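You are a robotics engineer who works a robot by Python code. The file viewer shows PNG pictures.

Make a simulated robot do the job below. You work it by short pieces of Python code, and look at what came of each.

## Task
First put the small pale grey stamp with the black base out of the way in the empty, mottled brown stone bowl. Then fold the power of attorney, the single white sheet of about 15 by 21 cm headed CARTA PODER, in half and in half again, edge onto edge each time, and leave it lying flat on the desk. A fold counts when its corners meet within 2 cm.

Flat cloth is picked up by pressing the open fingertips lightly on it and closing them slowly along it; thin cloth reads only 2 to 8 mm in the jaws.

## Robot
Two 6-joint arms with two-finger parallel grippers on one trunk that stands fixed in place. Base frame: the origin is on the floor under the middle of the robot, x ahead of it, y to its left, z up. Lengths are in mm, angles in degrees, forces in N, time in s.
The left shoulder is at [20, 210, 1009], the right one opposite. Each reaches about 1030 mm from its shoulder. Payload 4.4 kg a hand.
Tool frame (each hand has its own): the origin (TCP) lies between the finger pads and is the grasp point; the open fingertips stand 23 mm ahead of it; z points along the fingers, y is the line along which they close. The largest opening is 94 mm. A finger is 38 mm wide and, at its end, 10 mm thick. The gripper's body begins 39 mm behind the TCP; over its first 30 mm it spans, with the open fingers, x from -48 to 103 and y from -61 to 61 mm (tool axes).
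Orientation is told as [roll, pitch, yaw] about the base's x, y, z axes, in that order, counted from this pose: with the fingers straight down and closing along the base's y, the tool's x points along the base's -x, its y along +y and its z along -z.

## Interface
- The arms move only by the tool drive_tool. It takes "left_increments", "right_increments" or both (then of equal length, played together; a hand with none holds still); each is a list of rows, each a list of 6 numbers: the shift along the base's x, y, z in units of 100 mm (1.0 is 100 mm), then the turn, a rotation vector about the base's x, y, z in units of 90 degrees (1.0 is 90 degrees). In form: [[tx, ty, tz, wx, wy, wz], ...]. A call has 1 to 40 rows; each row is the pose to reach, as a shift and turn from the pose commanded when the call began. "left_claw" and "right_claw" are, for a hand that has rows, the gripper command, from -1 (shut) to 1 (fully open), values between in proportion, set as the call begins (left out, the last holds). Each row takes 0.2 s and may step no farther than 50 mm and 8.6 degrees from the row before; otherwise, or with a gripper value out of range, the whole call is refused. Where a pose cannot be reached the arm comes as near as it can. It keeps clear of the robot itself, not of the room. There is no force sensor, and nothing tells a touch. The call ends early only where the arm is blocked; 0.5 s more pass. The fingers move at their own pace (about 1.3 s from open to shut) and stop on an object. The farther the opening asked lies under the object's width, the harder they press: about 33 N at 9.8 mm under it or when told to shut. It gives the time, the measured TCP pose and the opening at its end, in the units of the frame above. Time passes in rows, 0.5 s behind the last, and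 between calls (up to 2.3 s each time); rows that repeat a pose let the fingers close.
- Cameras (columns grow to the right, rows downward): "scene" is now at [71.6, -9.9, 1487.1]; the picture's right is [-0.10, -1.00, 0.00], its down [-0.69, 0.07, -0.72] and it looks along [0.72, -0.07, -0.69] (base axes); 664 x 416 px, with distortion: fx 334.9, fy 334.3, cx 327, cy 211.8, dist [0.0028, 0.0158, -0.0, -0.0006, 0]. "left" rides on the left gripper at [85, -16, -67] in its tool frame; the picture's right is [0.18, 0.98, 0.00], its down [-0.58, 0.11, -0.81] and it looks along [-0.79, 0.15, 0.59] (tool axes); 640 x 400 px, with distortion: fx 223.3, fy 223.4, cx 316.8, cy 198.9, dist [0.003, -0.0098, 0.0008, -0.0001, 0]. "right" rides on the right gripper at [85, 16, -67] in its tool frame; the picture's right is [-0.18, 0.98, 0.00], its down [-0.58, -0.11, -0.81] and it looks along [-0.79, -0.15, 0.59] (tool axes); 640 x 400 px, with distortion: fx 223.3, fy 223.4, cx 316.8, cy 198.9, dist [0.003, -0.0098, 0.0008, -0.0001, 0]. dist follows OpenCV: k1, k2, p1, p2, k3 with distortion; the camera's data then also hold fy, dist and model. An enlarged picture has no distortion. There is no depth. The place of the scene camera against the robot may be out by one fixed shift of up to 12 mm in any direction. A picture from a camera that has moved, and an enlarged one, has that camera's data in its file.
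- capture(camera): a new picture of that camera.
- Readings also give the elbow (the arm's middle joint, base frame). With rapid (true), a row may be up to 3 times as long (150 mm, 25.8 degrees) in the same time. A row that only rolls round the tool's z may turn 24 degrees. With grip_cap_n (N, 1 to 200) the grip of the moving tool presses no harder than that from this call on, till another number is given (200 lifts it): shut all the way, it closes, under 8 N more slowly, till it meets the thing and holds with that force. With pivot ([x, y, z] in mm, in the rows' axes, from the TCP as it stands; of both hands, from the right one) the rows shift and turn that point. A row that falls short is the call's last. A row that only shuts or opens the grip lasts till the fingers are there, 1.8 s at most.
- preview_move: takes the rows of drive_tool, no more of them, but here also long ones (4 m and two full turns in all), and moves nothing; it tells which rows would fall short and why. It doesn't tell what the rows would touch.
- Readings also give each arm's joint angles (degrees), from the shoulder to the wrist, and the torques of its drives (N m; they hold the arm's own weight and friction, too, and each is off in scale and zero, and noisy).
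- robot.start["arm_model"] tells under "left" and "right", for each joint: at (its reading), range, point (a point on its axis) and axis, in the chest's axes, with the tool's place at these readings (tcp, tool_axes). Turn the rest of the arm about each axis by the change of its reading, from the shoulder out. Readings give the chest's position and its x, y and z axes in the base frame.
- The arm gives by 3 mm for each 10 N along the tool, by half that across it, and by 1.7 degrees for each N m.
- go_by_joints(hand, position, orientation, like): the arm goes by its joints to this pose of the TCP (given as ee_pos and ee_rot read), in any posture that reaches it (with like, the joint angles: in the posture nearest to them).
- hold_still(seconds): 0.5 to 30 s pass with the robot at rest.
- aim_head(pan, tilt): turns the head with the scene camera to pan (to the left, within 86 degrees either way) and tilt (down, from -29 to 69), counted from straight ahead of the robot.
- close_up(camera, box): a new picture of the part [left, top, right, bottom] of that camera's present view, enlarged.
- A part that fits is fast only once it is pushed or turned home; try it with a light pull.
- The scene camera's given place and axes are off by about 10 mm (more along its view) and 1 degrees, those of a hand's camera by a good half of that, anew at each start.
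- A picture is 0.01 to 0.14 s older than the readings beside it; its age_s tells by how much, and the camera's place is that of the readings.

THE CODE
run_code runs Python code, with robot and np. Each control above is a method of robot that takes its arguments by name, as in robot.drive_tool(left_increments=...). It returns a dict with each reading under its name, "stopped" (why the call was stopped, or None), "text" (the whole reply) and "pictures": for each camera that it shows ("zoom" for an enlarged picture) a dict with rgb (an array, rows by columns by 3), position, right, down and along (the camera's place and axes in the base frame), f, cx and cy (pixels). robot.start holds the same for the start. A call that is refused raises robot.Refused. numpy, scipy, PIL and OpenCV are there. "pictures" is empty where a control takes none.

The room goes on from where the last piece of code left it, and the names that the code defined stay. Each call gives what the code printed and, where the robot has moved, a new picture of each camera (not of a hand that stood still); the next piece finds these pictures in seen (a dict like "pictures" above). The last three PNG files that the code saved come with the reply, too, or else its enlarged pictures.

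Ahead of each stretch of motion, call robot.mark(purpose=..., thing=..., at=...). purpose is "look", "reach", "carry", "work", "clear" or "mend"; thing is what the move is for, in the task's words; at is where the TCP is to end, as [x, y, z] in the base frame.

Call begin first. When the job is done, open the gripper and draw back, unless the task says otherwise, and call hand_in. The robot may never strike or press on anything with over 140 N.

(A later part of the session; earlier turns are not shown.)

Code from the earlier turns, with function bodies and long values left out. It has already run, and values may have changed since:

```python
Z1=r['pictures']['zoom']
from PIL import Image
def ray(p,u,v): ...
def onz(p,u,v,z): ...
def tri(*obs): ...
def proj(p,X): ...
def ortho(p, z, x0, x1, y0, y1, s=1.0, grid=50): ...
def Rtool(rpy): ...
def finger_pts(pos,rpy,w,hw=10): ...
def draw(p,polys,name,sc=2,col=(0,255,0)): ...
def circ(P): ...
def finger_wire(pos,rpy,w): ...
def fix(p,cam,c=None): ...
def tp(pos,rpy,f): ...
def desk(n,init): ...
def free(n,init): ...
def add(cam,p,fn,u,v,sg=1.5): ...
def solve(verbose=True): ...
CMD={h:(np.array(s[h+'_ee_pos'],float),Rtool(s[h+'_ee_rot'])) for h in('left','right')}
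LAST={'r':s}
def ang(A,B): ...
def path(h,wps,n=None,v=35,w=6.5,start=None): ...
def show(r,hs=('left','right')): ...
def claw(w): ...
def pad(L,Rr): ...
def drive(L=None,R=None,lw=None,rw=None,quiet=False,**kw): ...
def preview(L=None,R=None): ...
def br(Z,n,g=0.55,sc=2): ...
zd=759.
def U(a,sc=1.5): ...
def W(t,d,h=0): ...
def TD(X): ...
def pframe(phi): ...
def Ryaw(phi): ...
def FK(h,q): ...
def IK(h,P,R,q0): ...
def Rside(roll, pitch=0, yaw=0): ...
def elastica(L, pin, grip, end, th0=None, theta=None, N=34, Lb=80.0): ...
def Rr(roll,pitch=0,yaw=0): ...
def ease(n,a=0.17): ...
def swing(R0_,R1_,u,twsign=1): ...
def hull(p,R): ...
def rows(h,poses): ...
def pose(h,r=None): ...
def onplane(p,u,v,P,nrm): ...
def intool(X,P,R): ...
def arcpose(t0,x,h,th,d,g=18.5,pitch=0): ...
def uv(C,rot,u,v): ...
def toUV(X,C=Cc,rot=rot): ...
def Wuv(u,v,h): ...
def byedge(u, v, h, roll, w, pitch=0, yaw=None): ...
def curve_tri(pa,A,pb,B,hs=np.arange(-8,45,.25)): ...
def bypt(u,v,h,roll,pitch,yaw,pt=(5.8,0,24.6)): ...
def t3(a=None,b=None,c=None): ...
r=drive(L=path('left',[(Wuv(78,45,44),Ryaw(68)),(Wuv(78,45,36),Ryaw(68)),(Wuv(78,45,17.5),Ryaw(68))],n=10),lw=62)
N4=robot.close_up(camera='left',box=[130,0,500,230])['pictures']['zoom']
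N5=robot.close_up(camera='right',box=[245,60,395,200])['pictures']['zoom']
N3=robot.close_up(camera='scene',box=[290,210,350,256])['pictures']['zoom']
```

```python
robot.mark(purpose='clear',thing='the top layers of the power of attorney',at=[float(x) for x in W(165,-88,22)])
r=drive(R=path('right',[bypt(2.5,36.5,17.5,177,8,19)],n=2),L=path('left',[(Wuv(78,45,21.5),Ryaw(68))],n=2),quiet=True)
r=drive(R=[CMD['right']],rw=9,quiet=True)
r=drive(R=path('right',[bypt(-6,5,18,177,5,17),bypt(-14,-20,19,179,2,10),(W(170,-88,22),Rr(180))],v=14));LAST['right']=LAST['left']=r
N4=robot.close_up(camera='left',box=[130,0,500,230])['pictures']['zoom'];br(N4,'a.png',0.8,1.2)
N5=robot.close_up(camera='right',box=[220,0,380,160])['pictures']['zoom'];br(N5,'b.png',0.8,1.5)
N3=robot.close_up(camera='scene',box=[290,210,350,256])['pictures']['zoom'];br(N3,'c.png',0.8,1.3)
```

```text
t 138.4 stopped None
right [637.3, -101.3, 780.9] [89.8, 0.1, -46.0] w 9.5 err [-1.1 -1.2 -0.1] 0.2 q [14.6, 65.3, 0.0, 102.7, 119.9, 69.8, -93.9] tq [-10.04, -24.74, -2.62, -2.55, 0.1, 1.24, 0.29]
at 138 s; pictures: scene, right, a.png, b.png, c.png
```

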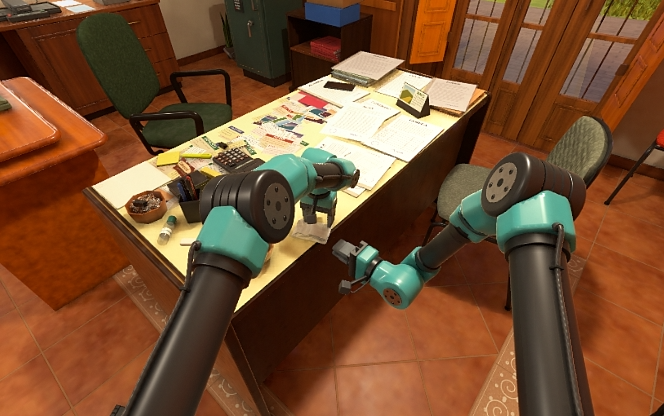

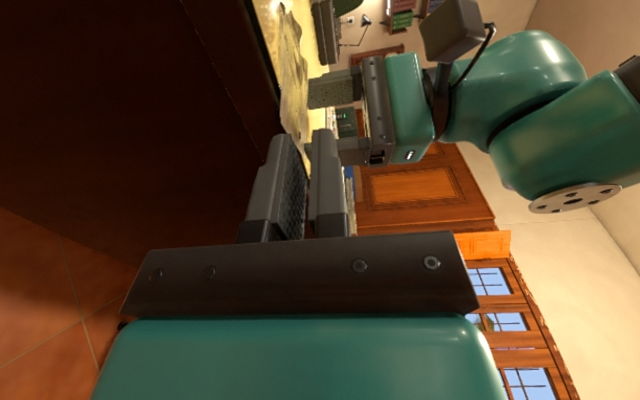

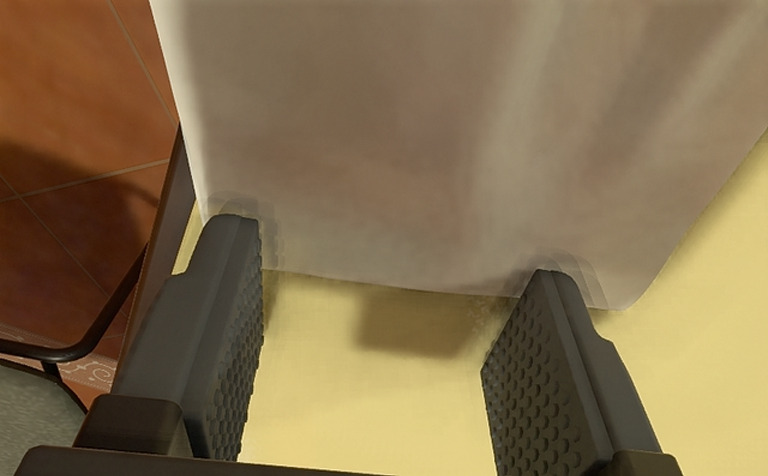

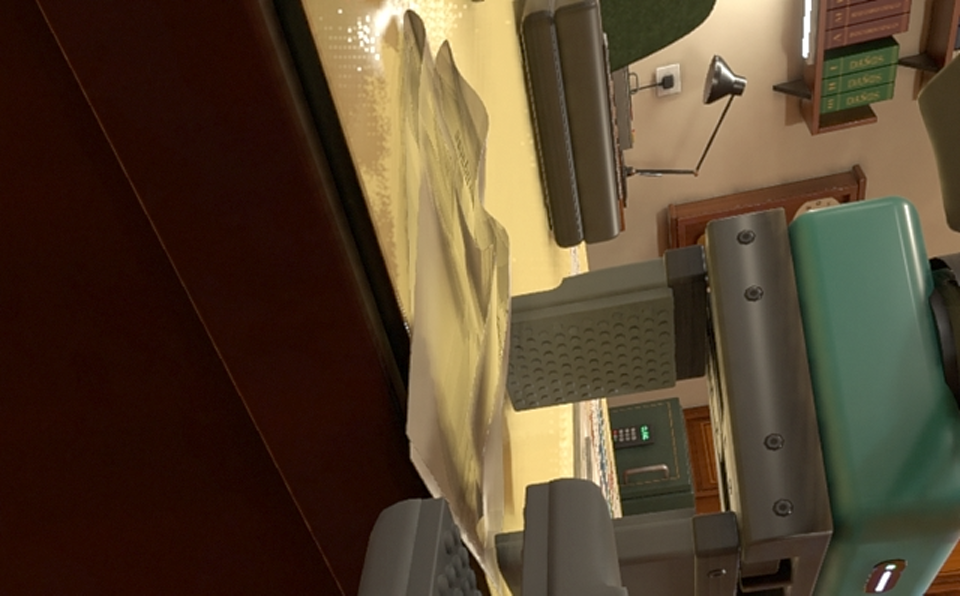

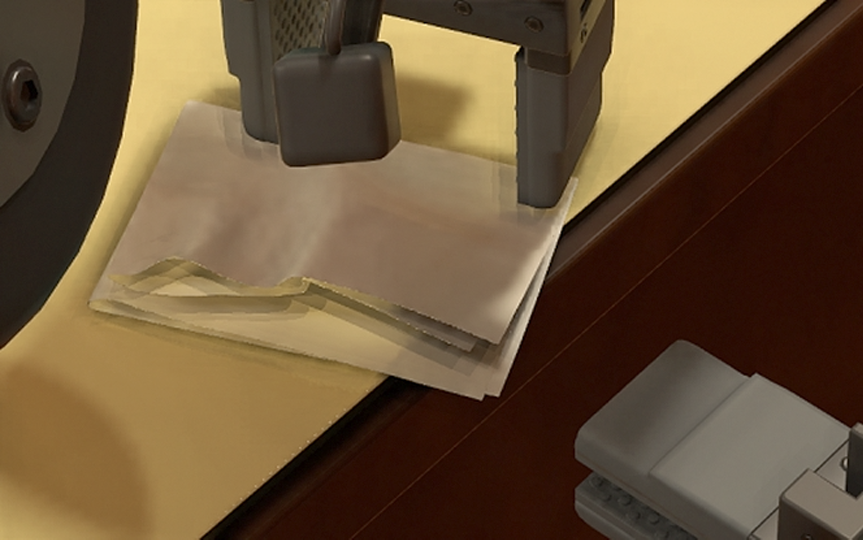

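```python
n4,n5,n3=fix(N4,'left'),fix(N5,'right'),fix(N3,'scene')
print('bo',t3(None,(411,459),(499,396)),'bi',t3(None,(406,438),(482,400)))
for h_ in(12,15,18): X=onz(n3,*U((499,345),1.3),zd+h_);print(h_,toUV(TD(X)),(proj(n5,X)+.5)*1.5-.5)
print(TD(CMD['left'][0]))
robot.mark(purpose='work',thing='slide the folded power of attorney onto the desk',at=[float(x) for x in W(232,72,22)])
r=drive(L=path('left',[(W(232,72,21.5),Ryaw(80))],v=8,w=4));LAST['left']=r
N5=robot.close_up(camera='right',box=[240,0,360,130])['pictures']['zoom'];br(N5,'b.png',1.0,1.8)
N3=robot.close_up(camera='scene',box=[282,205,342,251])['pictures']['zoom'];br(N3,'c.png',0.8,1.3)
```

```text
bo (array([-2.6,  0.8,  1. ]), array([0.7, 0.7])) bi (array([-4.5,  4.3,  0.6]), array([0.4, 0.4]))
12 [ 4.1  2.1 12. ] [479.8 466.6]
15 [ 1.6  1.3 15. ] [492.2 461. ]
18 [-1.   0.5 18. ] [505.1 455.1]
[228.5  48.2  21.5]
t 139.9 stopped None
left [794.9, -34.4, 784.6] [0.4, 0.1, -36.1] w 62.0 err [-1.5 -1.1  4.1] 0.5 q [-20.0, 79.6, 0.0, 48.0, -21.9, 61.4, -4.0] tq [-13.5, -37.43, -1.89, -9.67, -0.64, -0.76, 0.15]
at 140 s; pictures: scene, left, b.png, c.png
```

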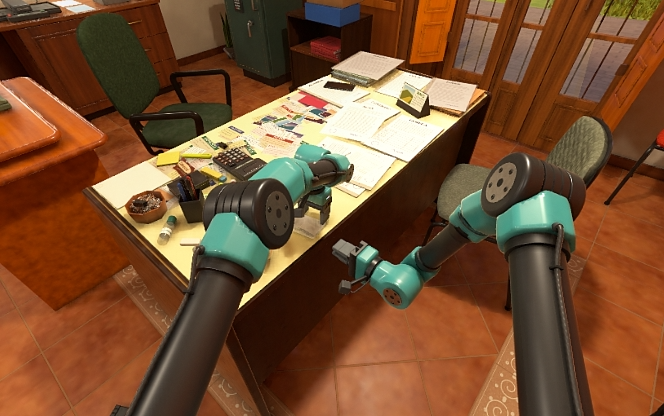

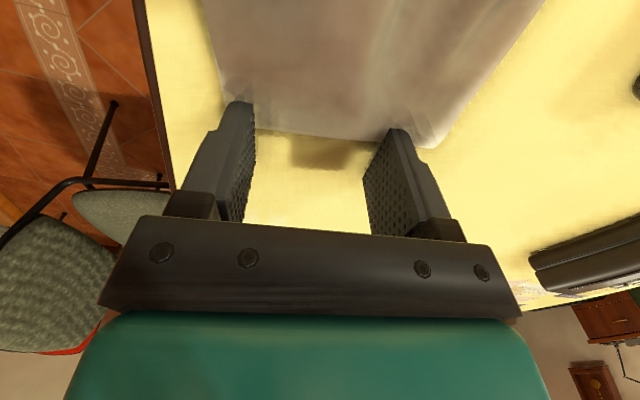

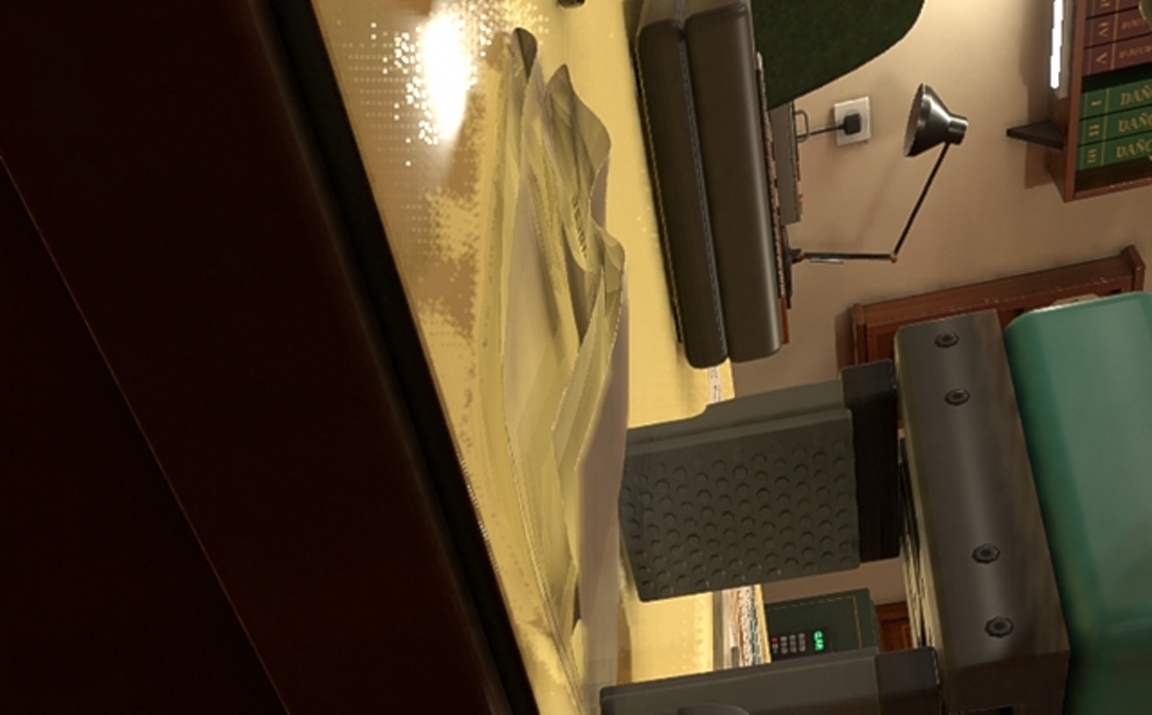

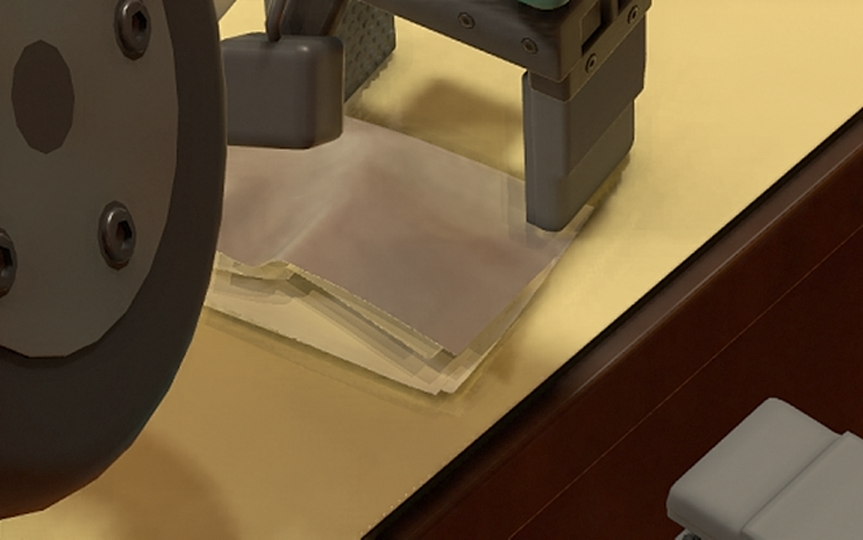

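```python
Cc=(164.8,9.7);rot=12
def toUV(X):
    a=np.radians(rot);x=np.array(X)[:2]-Cc;return np.array([x@[np.cos(a),np.sin(a)],x@[-np.sin(a),np.cos(a)],X[2]])
robot.mark(purpose='work',thing='smooth the folded power of attorney flat',at=[float(x) for x in Wuv(25,62,25)])
r=drive(L=path('left',[(Wuv(77,46,45),Ryaw(80)),(Wuv(55,54,66),Ryaw(79)),(Wuv(32,62,62),Ryaw(78))],v=16));LAST['left']=r
N4=robot.close_up(camera='left',box=[160,0,480,200])['pictures']['zoom'];br(N4,'a.png',0.9,1.5)
N5=robot.close_up(camera='right',box=[240,0,360,130])['pictures']['zoom'];br(N5,'b.png',1.0,1.8)
N3=robot.close_up(camera='scene',box=[282,205,342,251])['pictures']['zoom'];br(N3,'c.png',0.9,1.3)
```

```text
t 141.6 stopped None
left [763.3, 5.4, 821.8] [0.2, -0.3, -34.3] w 62.1 err [-2.8  0.2  0.8] 0.5 q [-19.0, 69.0, 0.0, 65.3, -23.6, 54.7, 0.1] tq [-16.08, -39.88, -1.72, -12.11, -0.8, -0.07, -0.07]
at 142 s; pictures: scene, left, a.png, b.png, c.png
```

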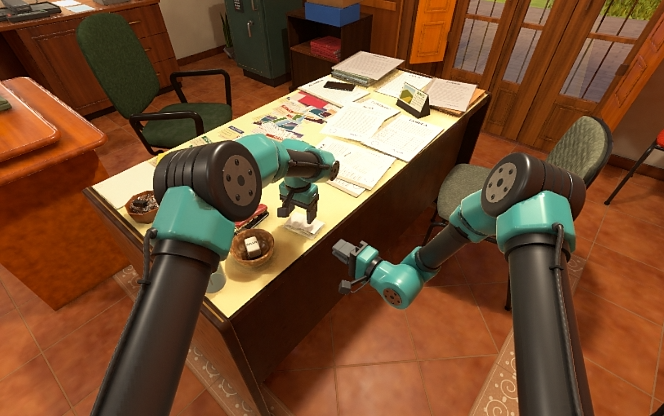

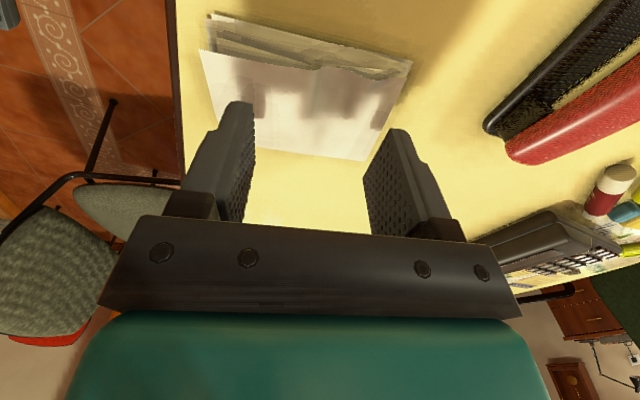

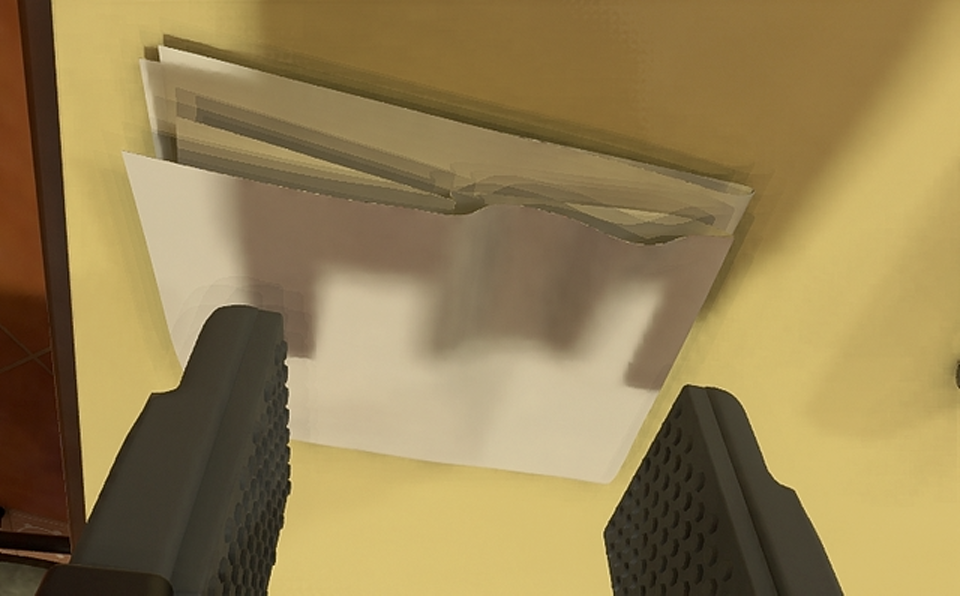

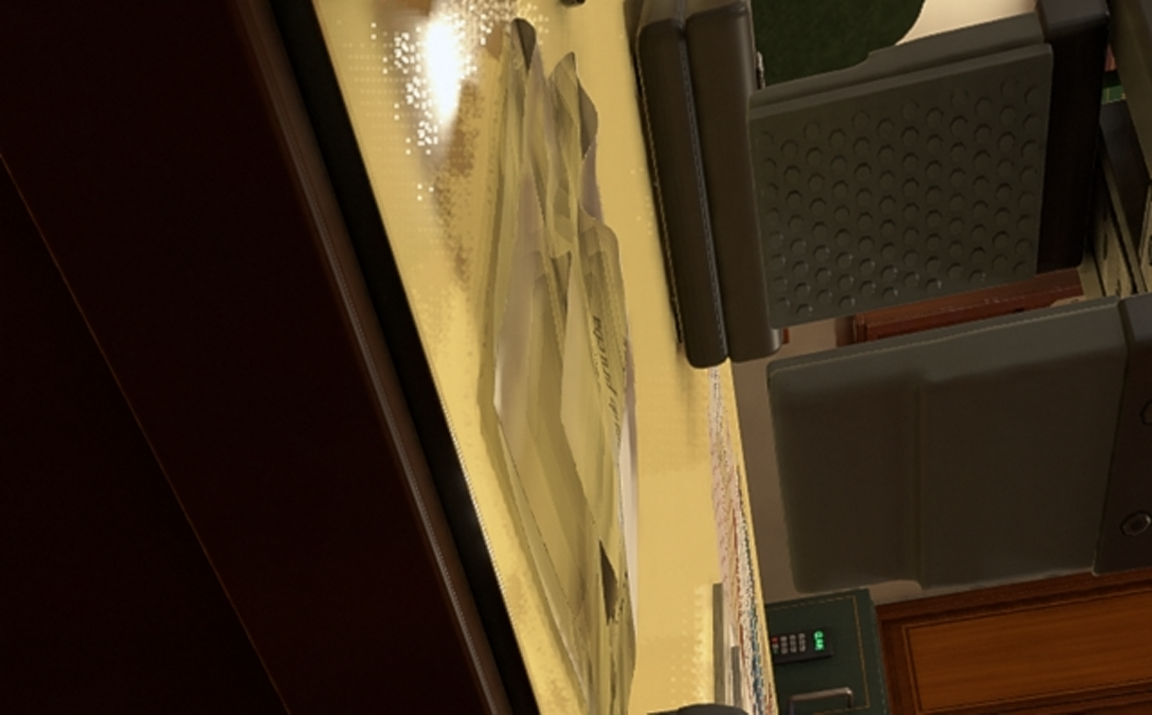

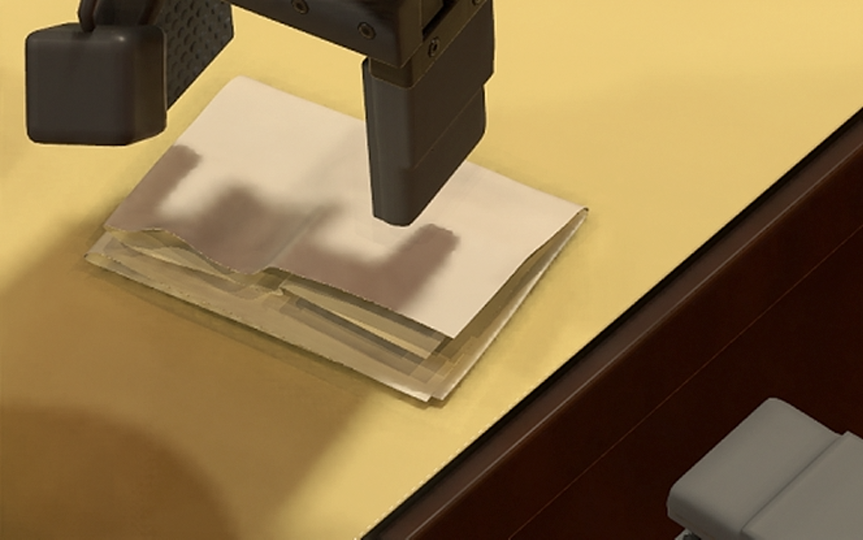

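```python
n4,n5,n3=fix(N4,'left'),fix(N5,'right'),fix(N3,'scene')
def t3(a=None,b=None,c=None,sb=1.8):
    o=[]
    if a: o.append((n4,*U(a)))
    if b: o.append((n5,*U(b,sb)))
    if c: o.append((n3,*U(c,1.3)))
    X,e_=tri(*o);return toUV(TD(X)),np.round(e_,1),((proj(n5,X)+.5)*sb-.5).round()
K={'bo':t3((139,58),(495,420),(442,401)),'bi':t3((159,45),(496,405),(427,402)),'ti':t3((176,119),(561,420),(432,352)),'to':t3((122,151),None,(455,339)),
'bfar':t3((753,190),(520,19),(84,258)),'tfar':t3((733,234),(572,53),(103,228)),'ridge':t3((457,214),(614,237),(272,268)),'foldfar':t3((609,483),None,(237,76))}
for k in K: print(k,K[k])
import itertools
print({a+b:round(np.linalg.norm(K[a][0]-K[b][0]),1) for a,b in itertools.combinations(['bo','bi','ti','to'],2)},np.linalg.norm(K['bfar'][0]-K['tfar'][0]))
```

```text
bo (array([-1.7,  4.8,  2.4]), array([1.8, 2.1, 1. ]), array([500., 437.]))
bi (array([-3.2,  7.7,  2.2]), array([1.1, 0.9, 0.8]), array([496., 413.]))
ti (array([ 3.9, 11. , 10. ]), array([0.5, 1.6, 1.2]), array([566., 432.]))
to (array([ 7.4,  4.5, 15.8]), array([0.6, 0.6]), array([611., 478.]))
bfar (array([ -2.1, 107.3,   2.3]), array([0.9, 0.6, 0.5]), array([520.,  23.]))
tfar (array([  2.6, 103.9,  10.2]), array([0.7, 0.4, 0.4]), array([572.,  56.]))
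ridge (array([ 5.7, 55.5, 16.9]), array([0.9, 0.5, 0.5]), array([615., 240.]))
foldfar (array([ 67.7, 106.1,   6.7]), array([0.1, 0.1]), array([632., 396.]))
{'bobi': np.float64(3.2), 'boti': np.float64(11.3), 'boto': np.float64(16.2), 'biti': np.float64(11.0), 'bito': np.float64(17.5), 'tito': np.float64(9.4)} 9.912746650930657
at 142 s; pictures: none, as the robot has not moved
```

```python
Ry=Ryaw(78)
r=drive(L=path('left',[(Wuv(22,84,55),Ry),(Wuv(18,93,42),Ry),(Wuv(18,94,16),Ry)],n=12),lw=3);print(toUV(TD(r['left_ee_pos'])))
r=drive(L=path('left',[(Wuv(18,92,42),Ry),(Wuv(20,75,52),Ry),(Wuv(22,58,44),Ry),(Wuv(22,57,16),Ry)],n=13));print(toUV(TD(r['left_ee_pos'])))
r=drive(L=path('left',[(Wuv(23,56,42),Ry),(Wuv(38,38,58),Ry),(Wuv(54,20,56),Ry)],v=16));LAST['left']=r
N4=robot.close_up(camera='left',box=[220,0,560,212])['pictures']['zoom'];br(N4,'a.png',0.9,1.5)
N5=robot.close_up(camera='right',box=[240,0,360,130])['pictures']['zoom'];br(N5,'b.png',1.0,1.8)
N3=robot.close_up(camera='scene',box=[282,205,342,251])['pictures']['zoom'];br(N3,'c.png',0.9,1.3)
```

```text
t 144.6 stopped None
left [772.7, 41.1, 784.2] [0.2, -0.3, -34.3] w 2.8 err [0.4 1.5 9.2] 0.5 q [-15.6, 70.8, 0.0, 65.3, -25.0, 52.0, -1.8] tq [-14.21, -28.86, -1.8, -7.45, 0.06, -1.04, 0.1]
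[17.5 95.5 25.2]
t 147.8 stopped None
left [756.6, 7.2, 784.5] [0.1, -0.2, -34.4] w 0.8 err [1.6 0.6 9.5] 0.5 q [-18.1, 70.6, 0.0, 67.9, -24.9, 50.6, 1.3] tq [-11.16, -27.21, -0.81, -6.01, 0.09, -0.59, 0.12]
[23.  58.4 25.5]
t 149.7 stopped None
left [759.5, -41.5, 815.2] [-0.2, 0.0, -34.3] w 2.9 err [-1.4  0.4  0.2] 0.4 q [-22.1, 72.0, 0.0, 61.6, -22.4, 56.3, 2.1] tq [-15.68, -41.35, -1.27, -12.4, -0.82, -0.39, 0.12]
at 150 s; pictures: scene, left, a.png, b.png, c.png
```

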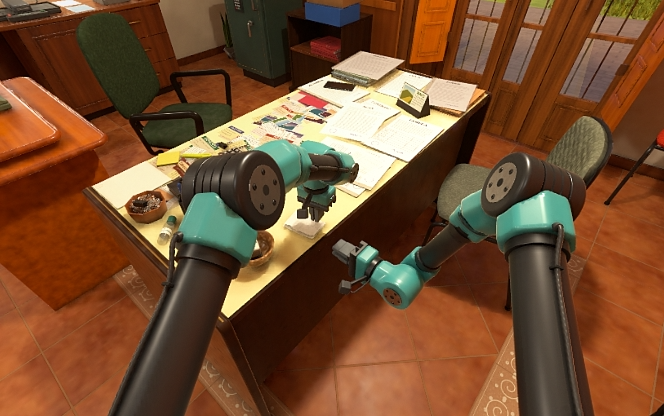

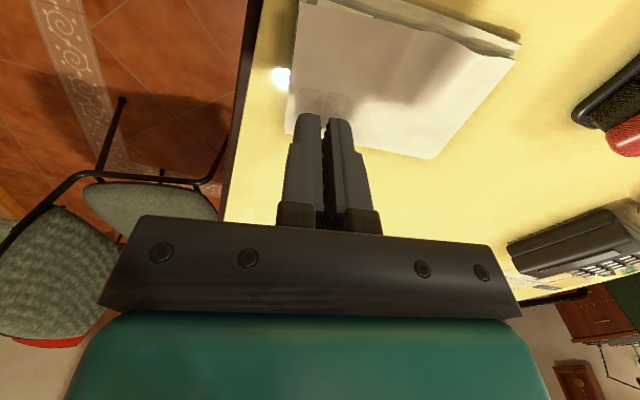

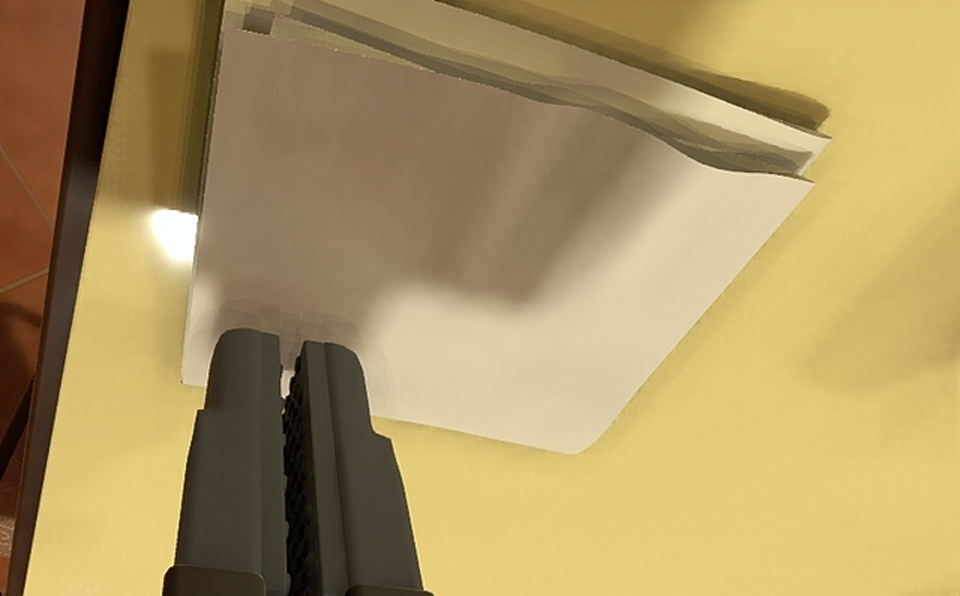

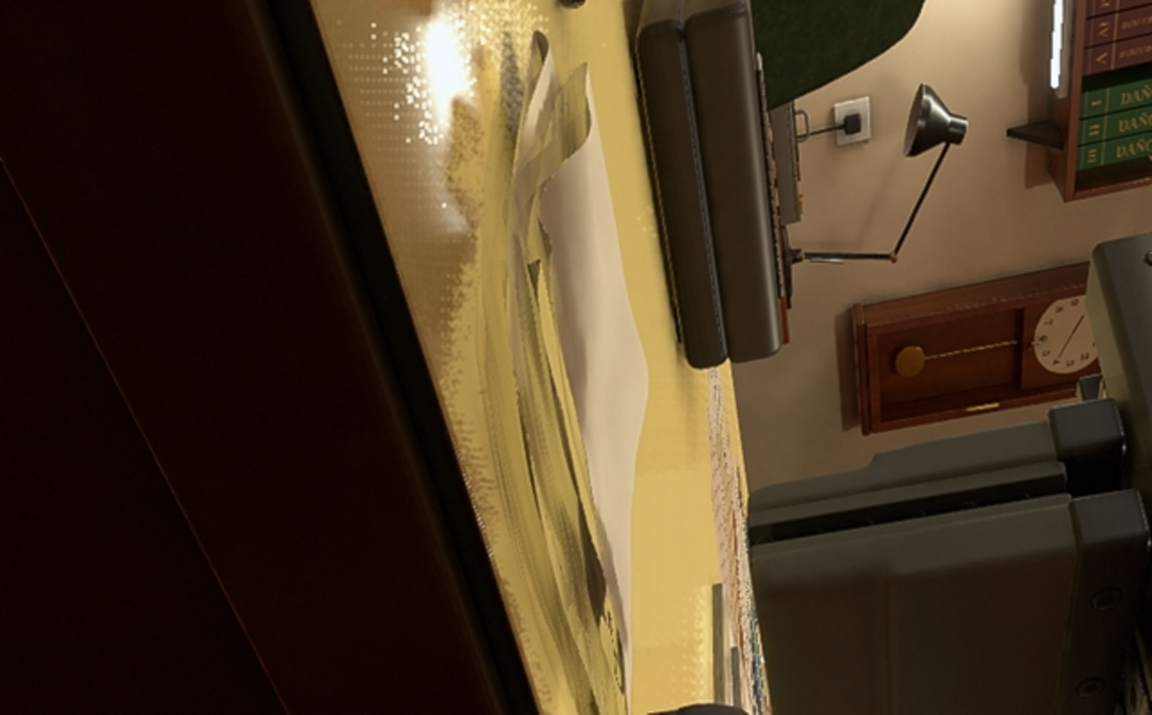

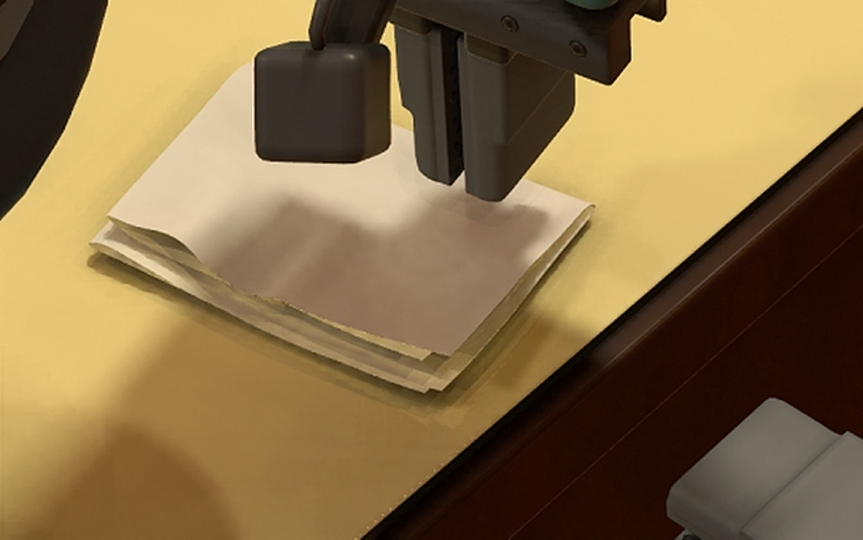

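```python
n4,n5,n3=fix(N4,'left'),fix(N5,'right'),fix(N3,'scene')
K={'to':t3((224,29),None,(448,356)),'ti':t3((270,34),None,(426,360)),'bfar':t3((831,139),(540,32),(89,244)),'tfar':t3((814,182),(586,63),(107,218)),'foldnear':t3((181,383),None,(594,205)),'foldfar':t3((580,454),(647,385),None)}
for k in K: print(k,K[k])
for nme,c_ in(('bo',(442,391)),('bi',(427,389))):
    for h_ in(2,5,8): X=onz(n3,*U(c_,1.3),zd+h_);print(nme,toUV(TD(X)),((proj(n5,X)+.5)*1.8-.5).round())
N6=robot.close_up(camera='right',box=[280,50,320,105])['pictures']['zoom'];br(N6,'a.png',0.8,1.8)
```

```text
to (array([ 2.5,  2.7, 15.2]), array([1.3, 1.3]), array([598., 459.]))
ti (array([3. , 9.3, 9.8]), array([1.3, 1.3]), array([561., 437.]))
bfar (array([ -0.5, 105.9,   5.2]), array([1.4, 0.6, 0.9]), array([539.,  37.]))
tfar (array([  3.9, 102.7,  12.2]), array([1.3, 0.7, 0.8]), array([585.,  68.]))
foldnear (array([68.7,  0.4,  8. ]), array([0.1, 0.1]), array([645., 783.]))
foldfar (array([ 65.8, 101.8,  11.5]), array([2.7, 2.7]), array([651., 398.]))
bo [1.1 5.6 2. ] [503. 453.]
bo [-1.1  4.1  5. ] [519. 442.]
bo [-3.4  2.7  8. ] [535. 430.]
bi [-0.   9.1  2. ] [502. 428.]
bi [-2.3  7.6  5. ] [517. 417.]
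bi [-4.5  6.2  8. ] [533. 405.]
at 150 s; pictures: a.png
```

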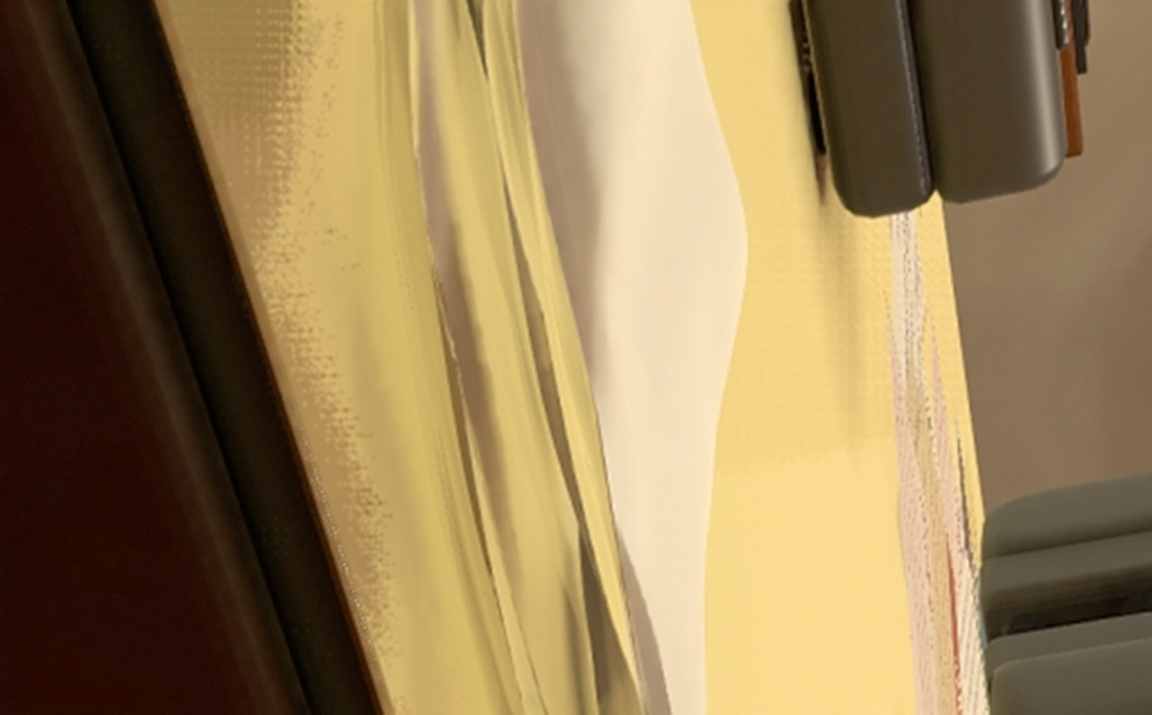

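```python
PL=np.array([655,150,985.]);RL=Rtool([0,0,-25])
pl=path('left',[(Wuv(40,28,120),Ry),(PL,RL)],v=30)
pr=path('right',[(W(175,-160,45),Rr(180))],n=len(pl))
preview(L=pl,R=pr)
robot.mark(purpose='clear',thing='the folded power of attorney',at=[float(x) for x in PL])
r=drive(L=pl,R=pr,lw=94,rw=94);LAST['left']=LAST['right']=r
```

```text
every row is in reach
t 152.7 stopped None
left [653.2, 152.1, 986.0] [-0.1, -0.1, -25.2] w 94.2 err [-1.8  2.1  1. ] 0.2 q [-15.4, 39.2, 0.0, 95.6, -24.2, 53.2, 6.2] tq [-13.44, -31.0, -2.15, -11.79, -0.87, -0.2, 0.13]
right [590.1, -155.7, 803.5] [89.9, 0.2, -45.8] w 93.9 err [-0.1 -1.9 -0.5] 0.2 q [20.5, 59.7, 0.0, 110.8, 114.6, 72.0, -95.6] tq [-10.14, -24.32, -1.13, -0.76, 0.11, 1.17, 0.23]
at 153 s; pictures: scene, right, left
```

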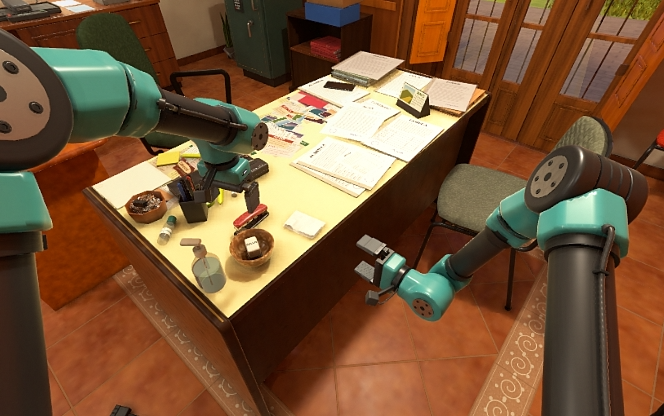

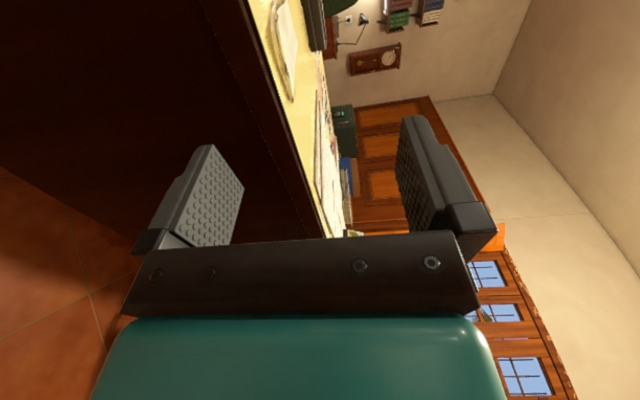

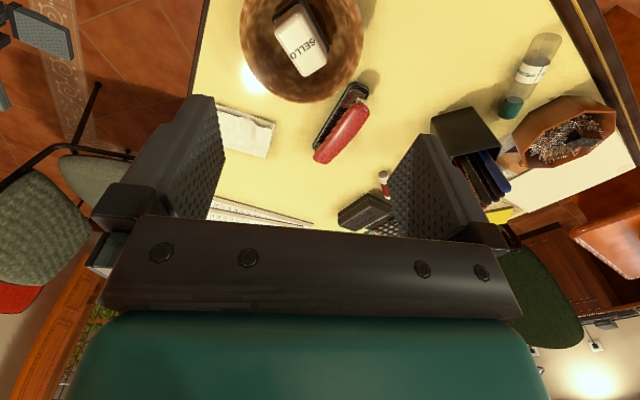

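```python
N3=robot.close_up(camera='scene',box=[282,205,342,251])['pictures']['zoom'];br(N3,'c.png',0.9,1.3)
N5=robot.close_up(camera='right',box=[250,0,320,105])['pictures']['zoom'];br(N5,'b.png',1.0,1.8)
Zf=robot.close_up(camera='scene',box=[200,150,380,280])['pictures']['zoom']
Image.fromarray(np.vstack([Z1['rgb'],Zf['rgb']])).save('a.png')
```

```text
at 153 s; pictures: c.png, b.png, a.png
```

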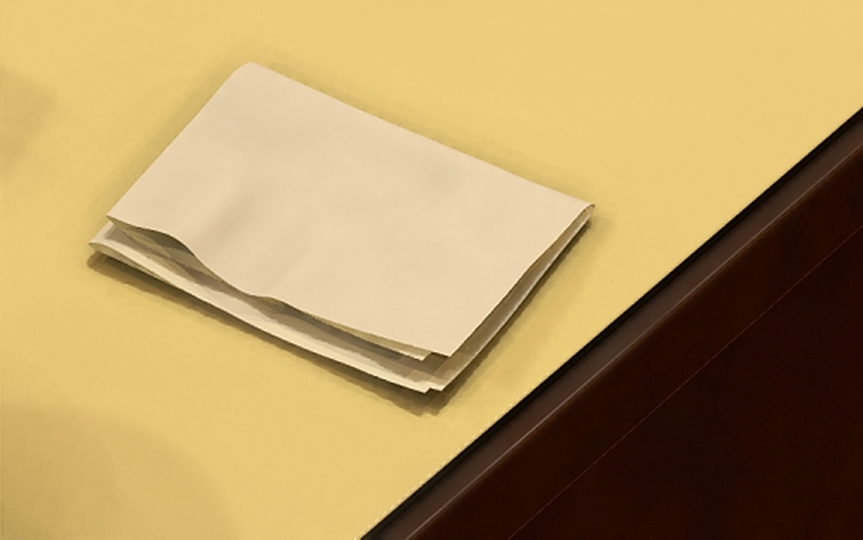

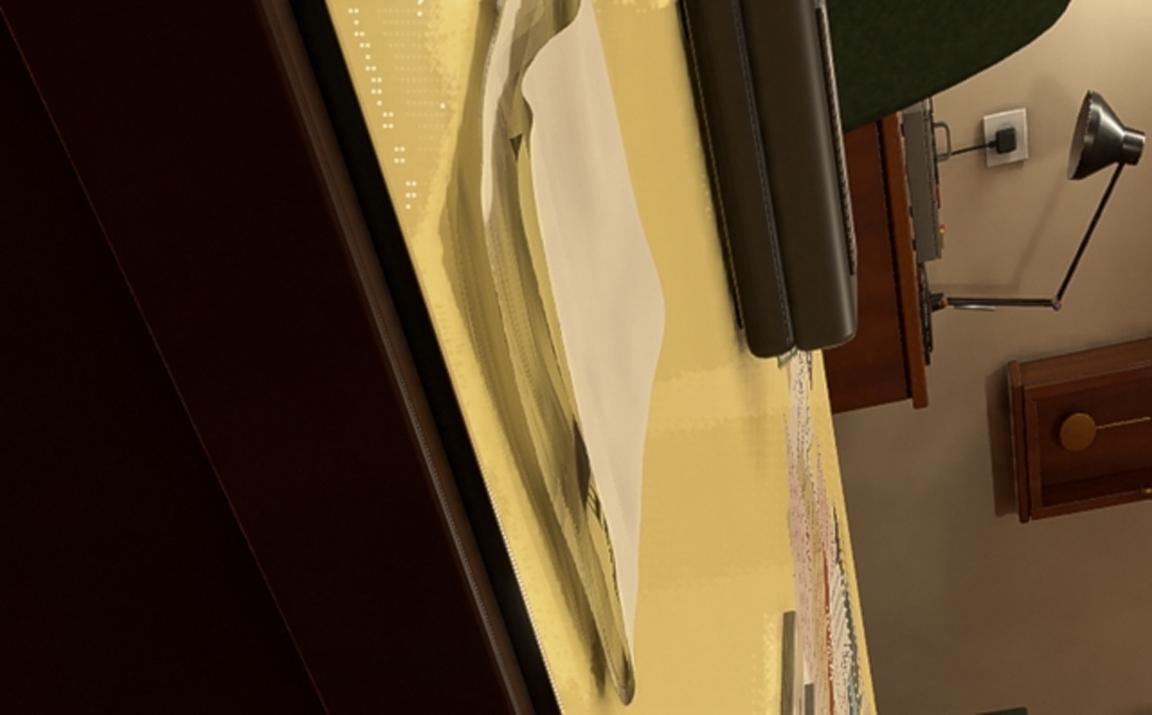

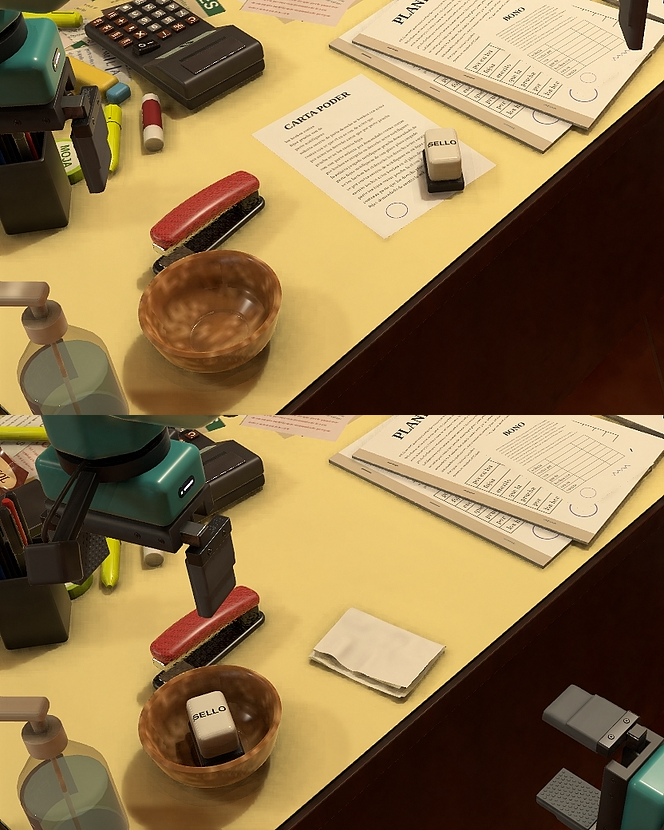

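Request:
hand_in()

```text
Handed in.
```

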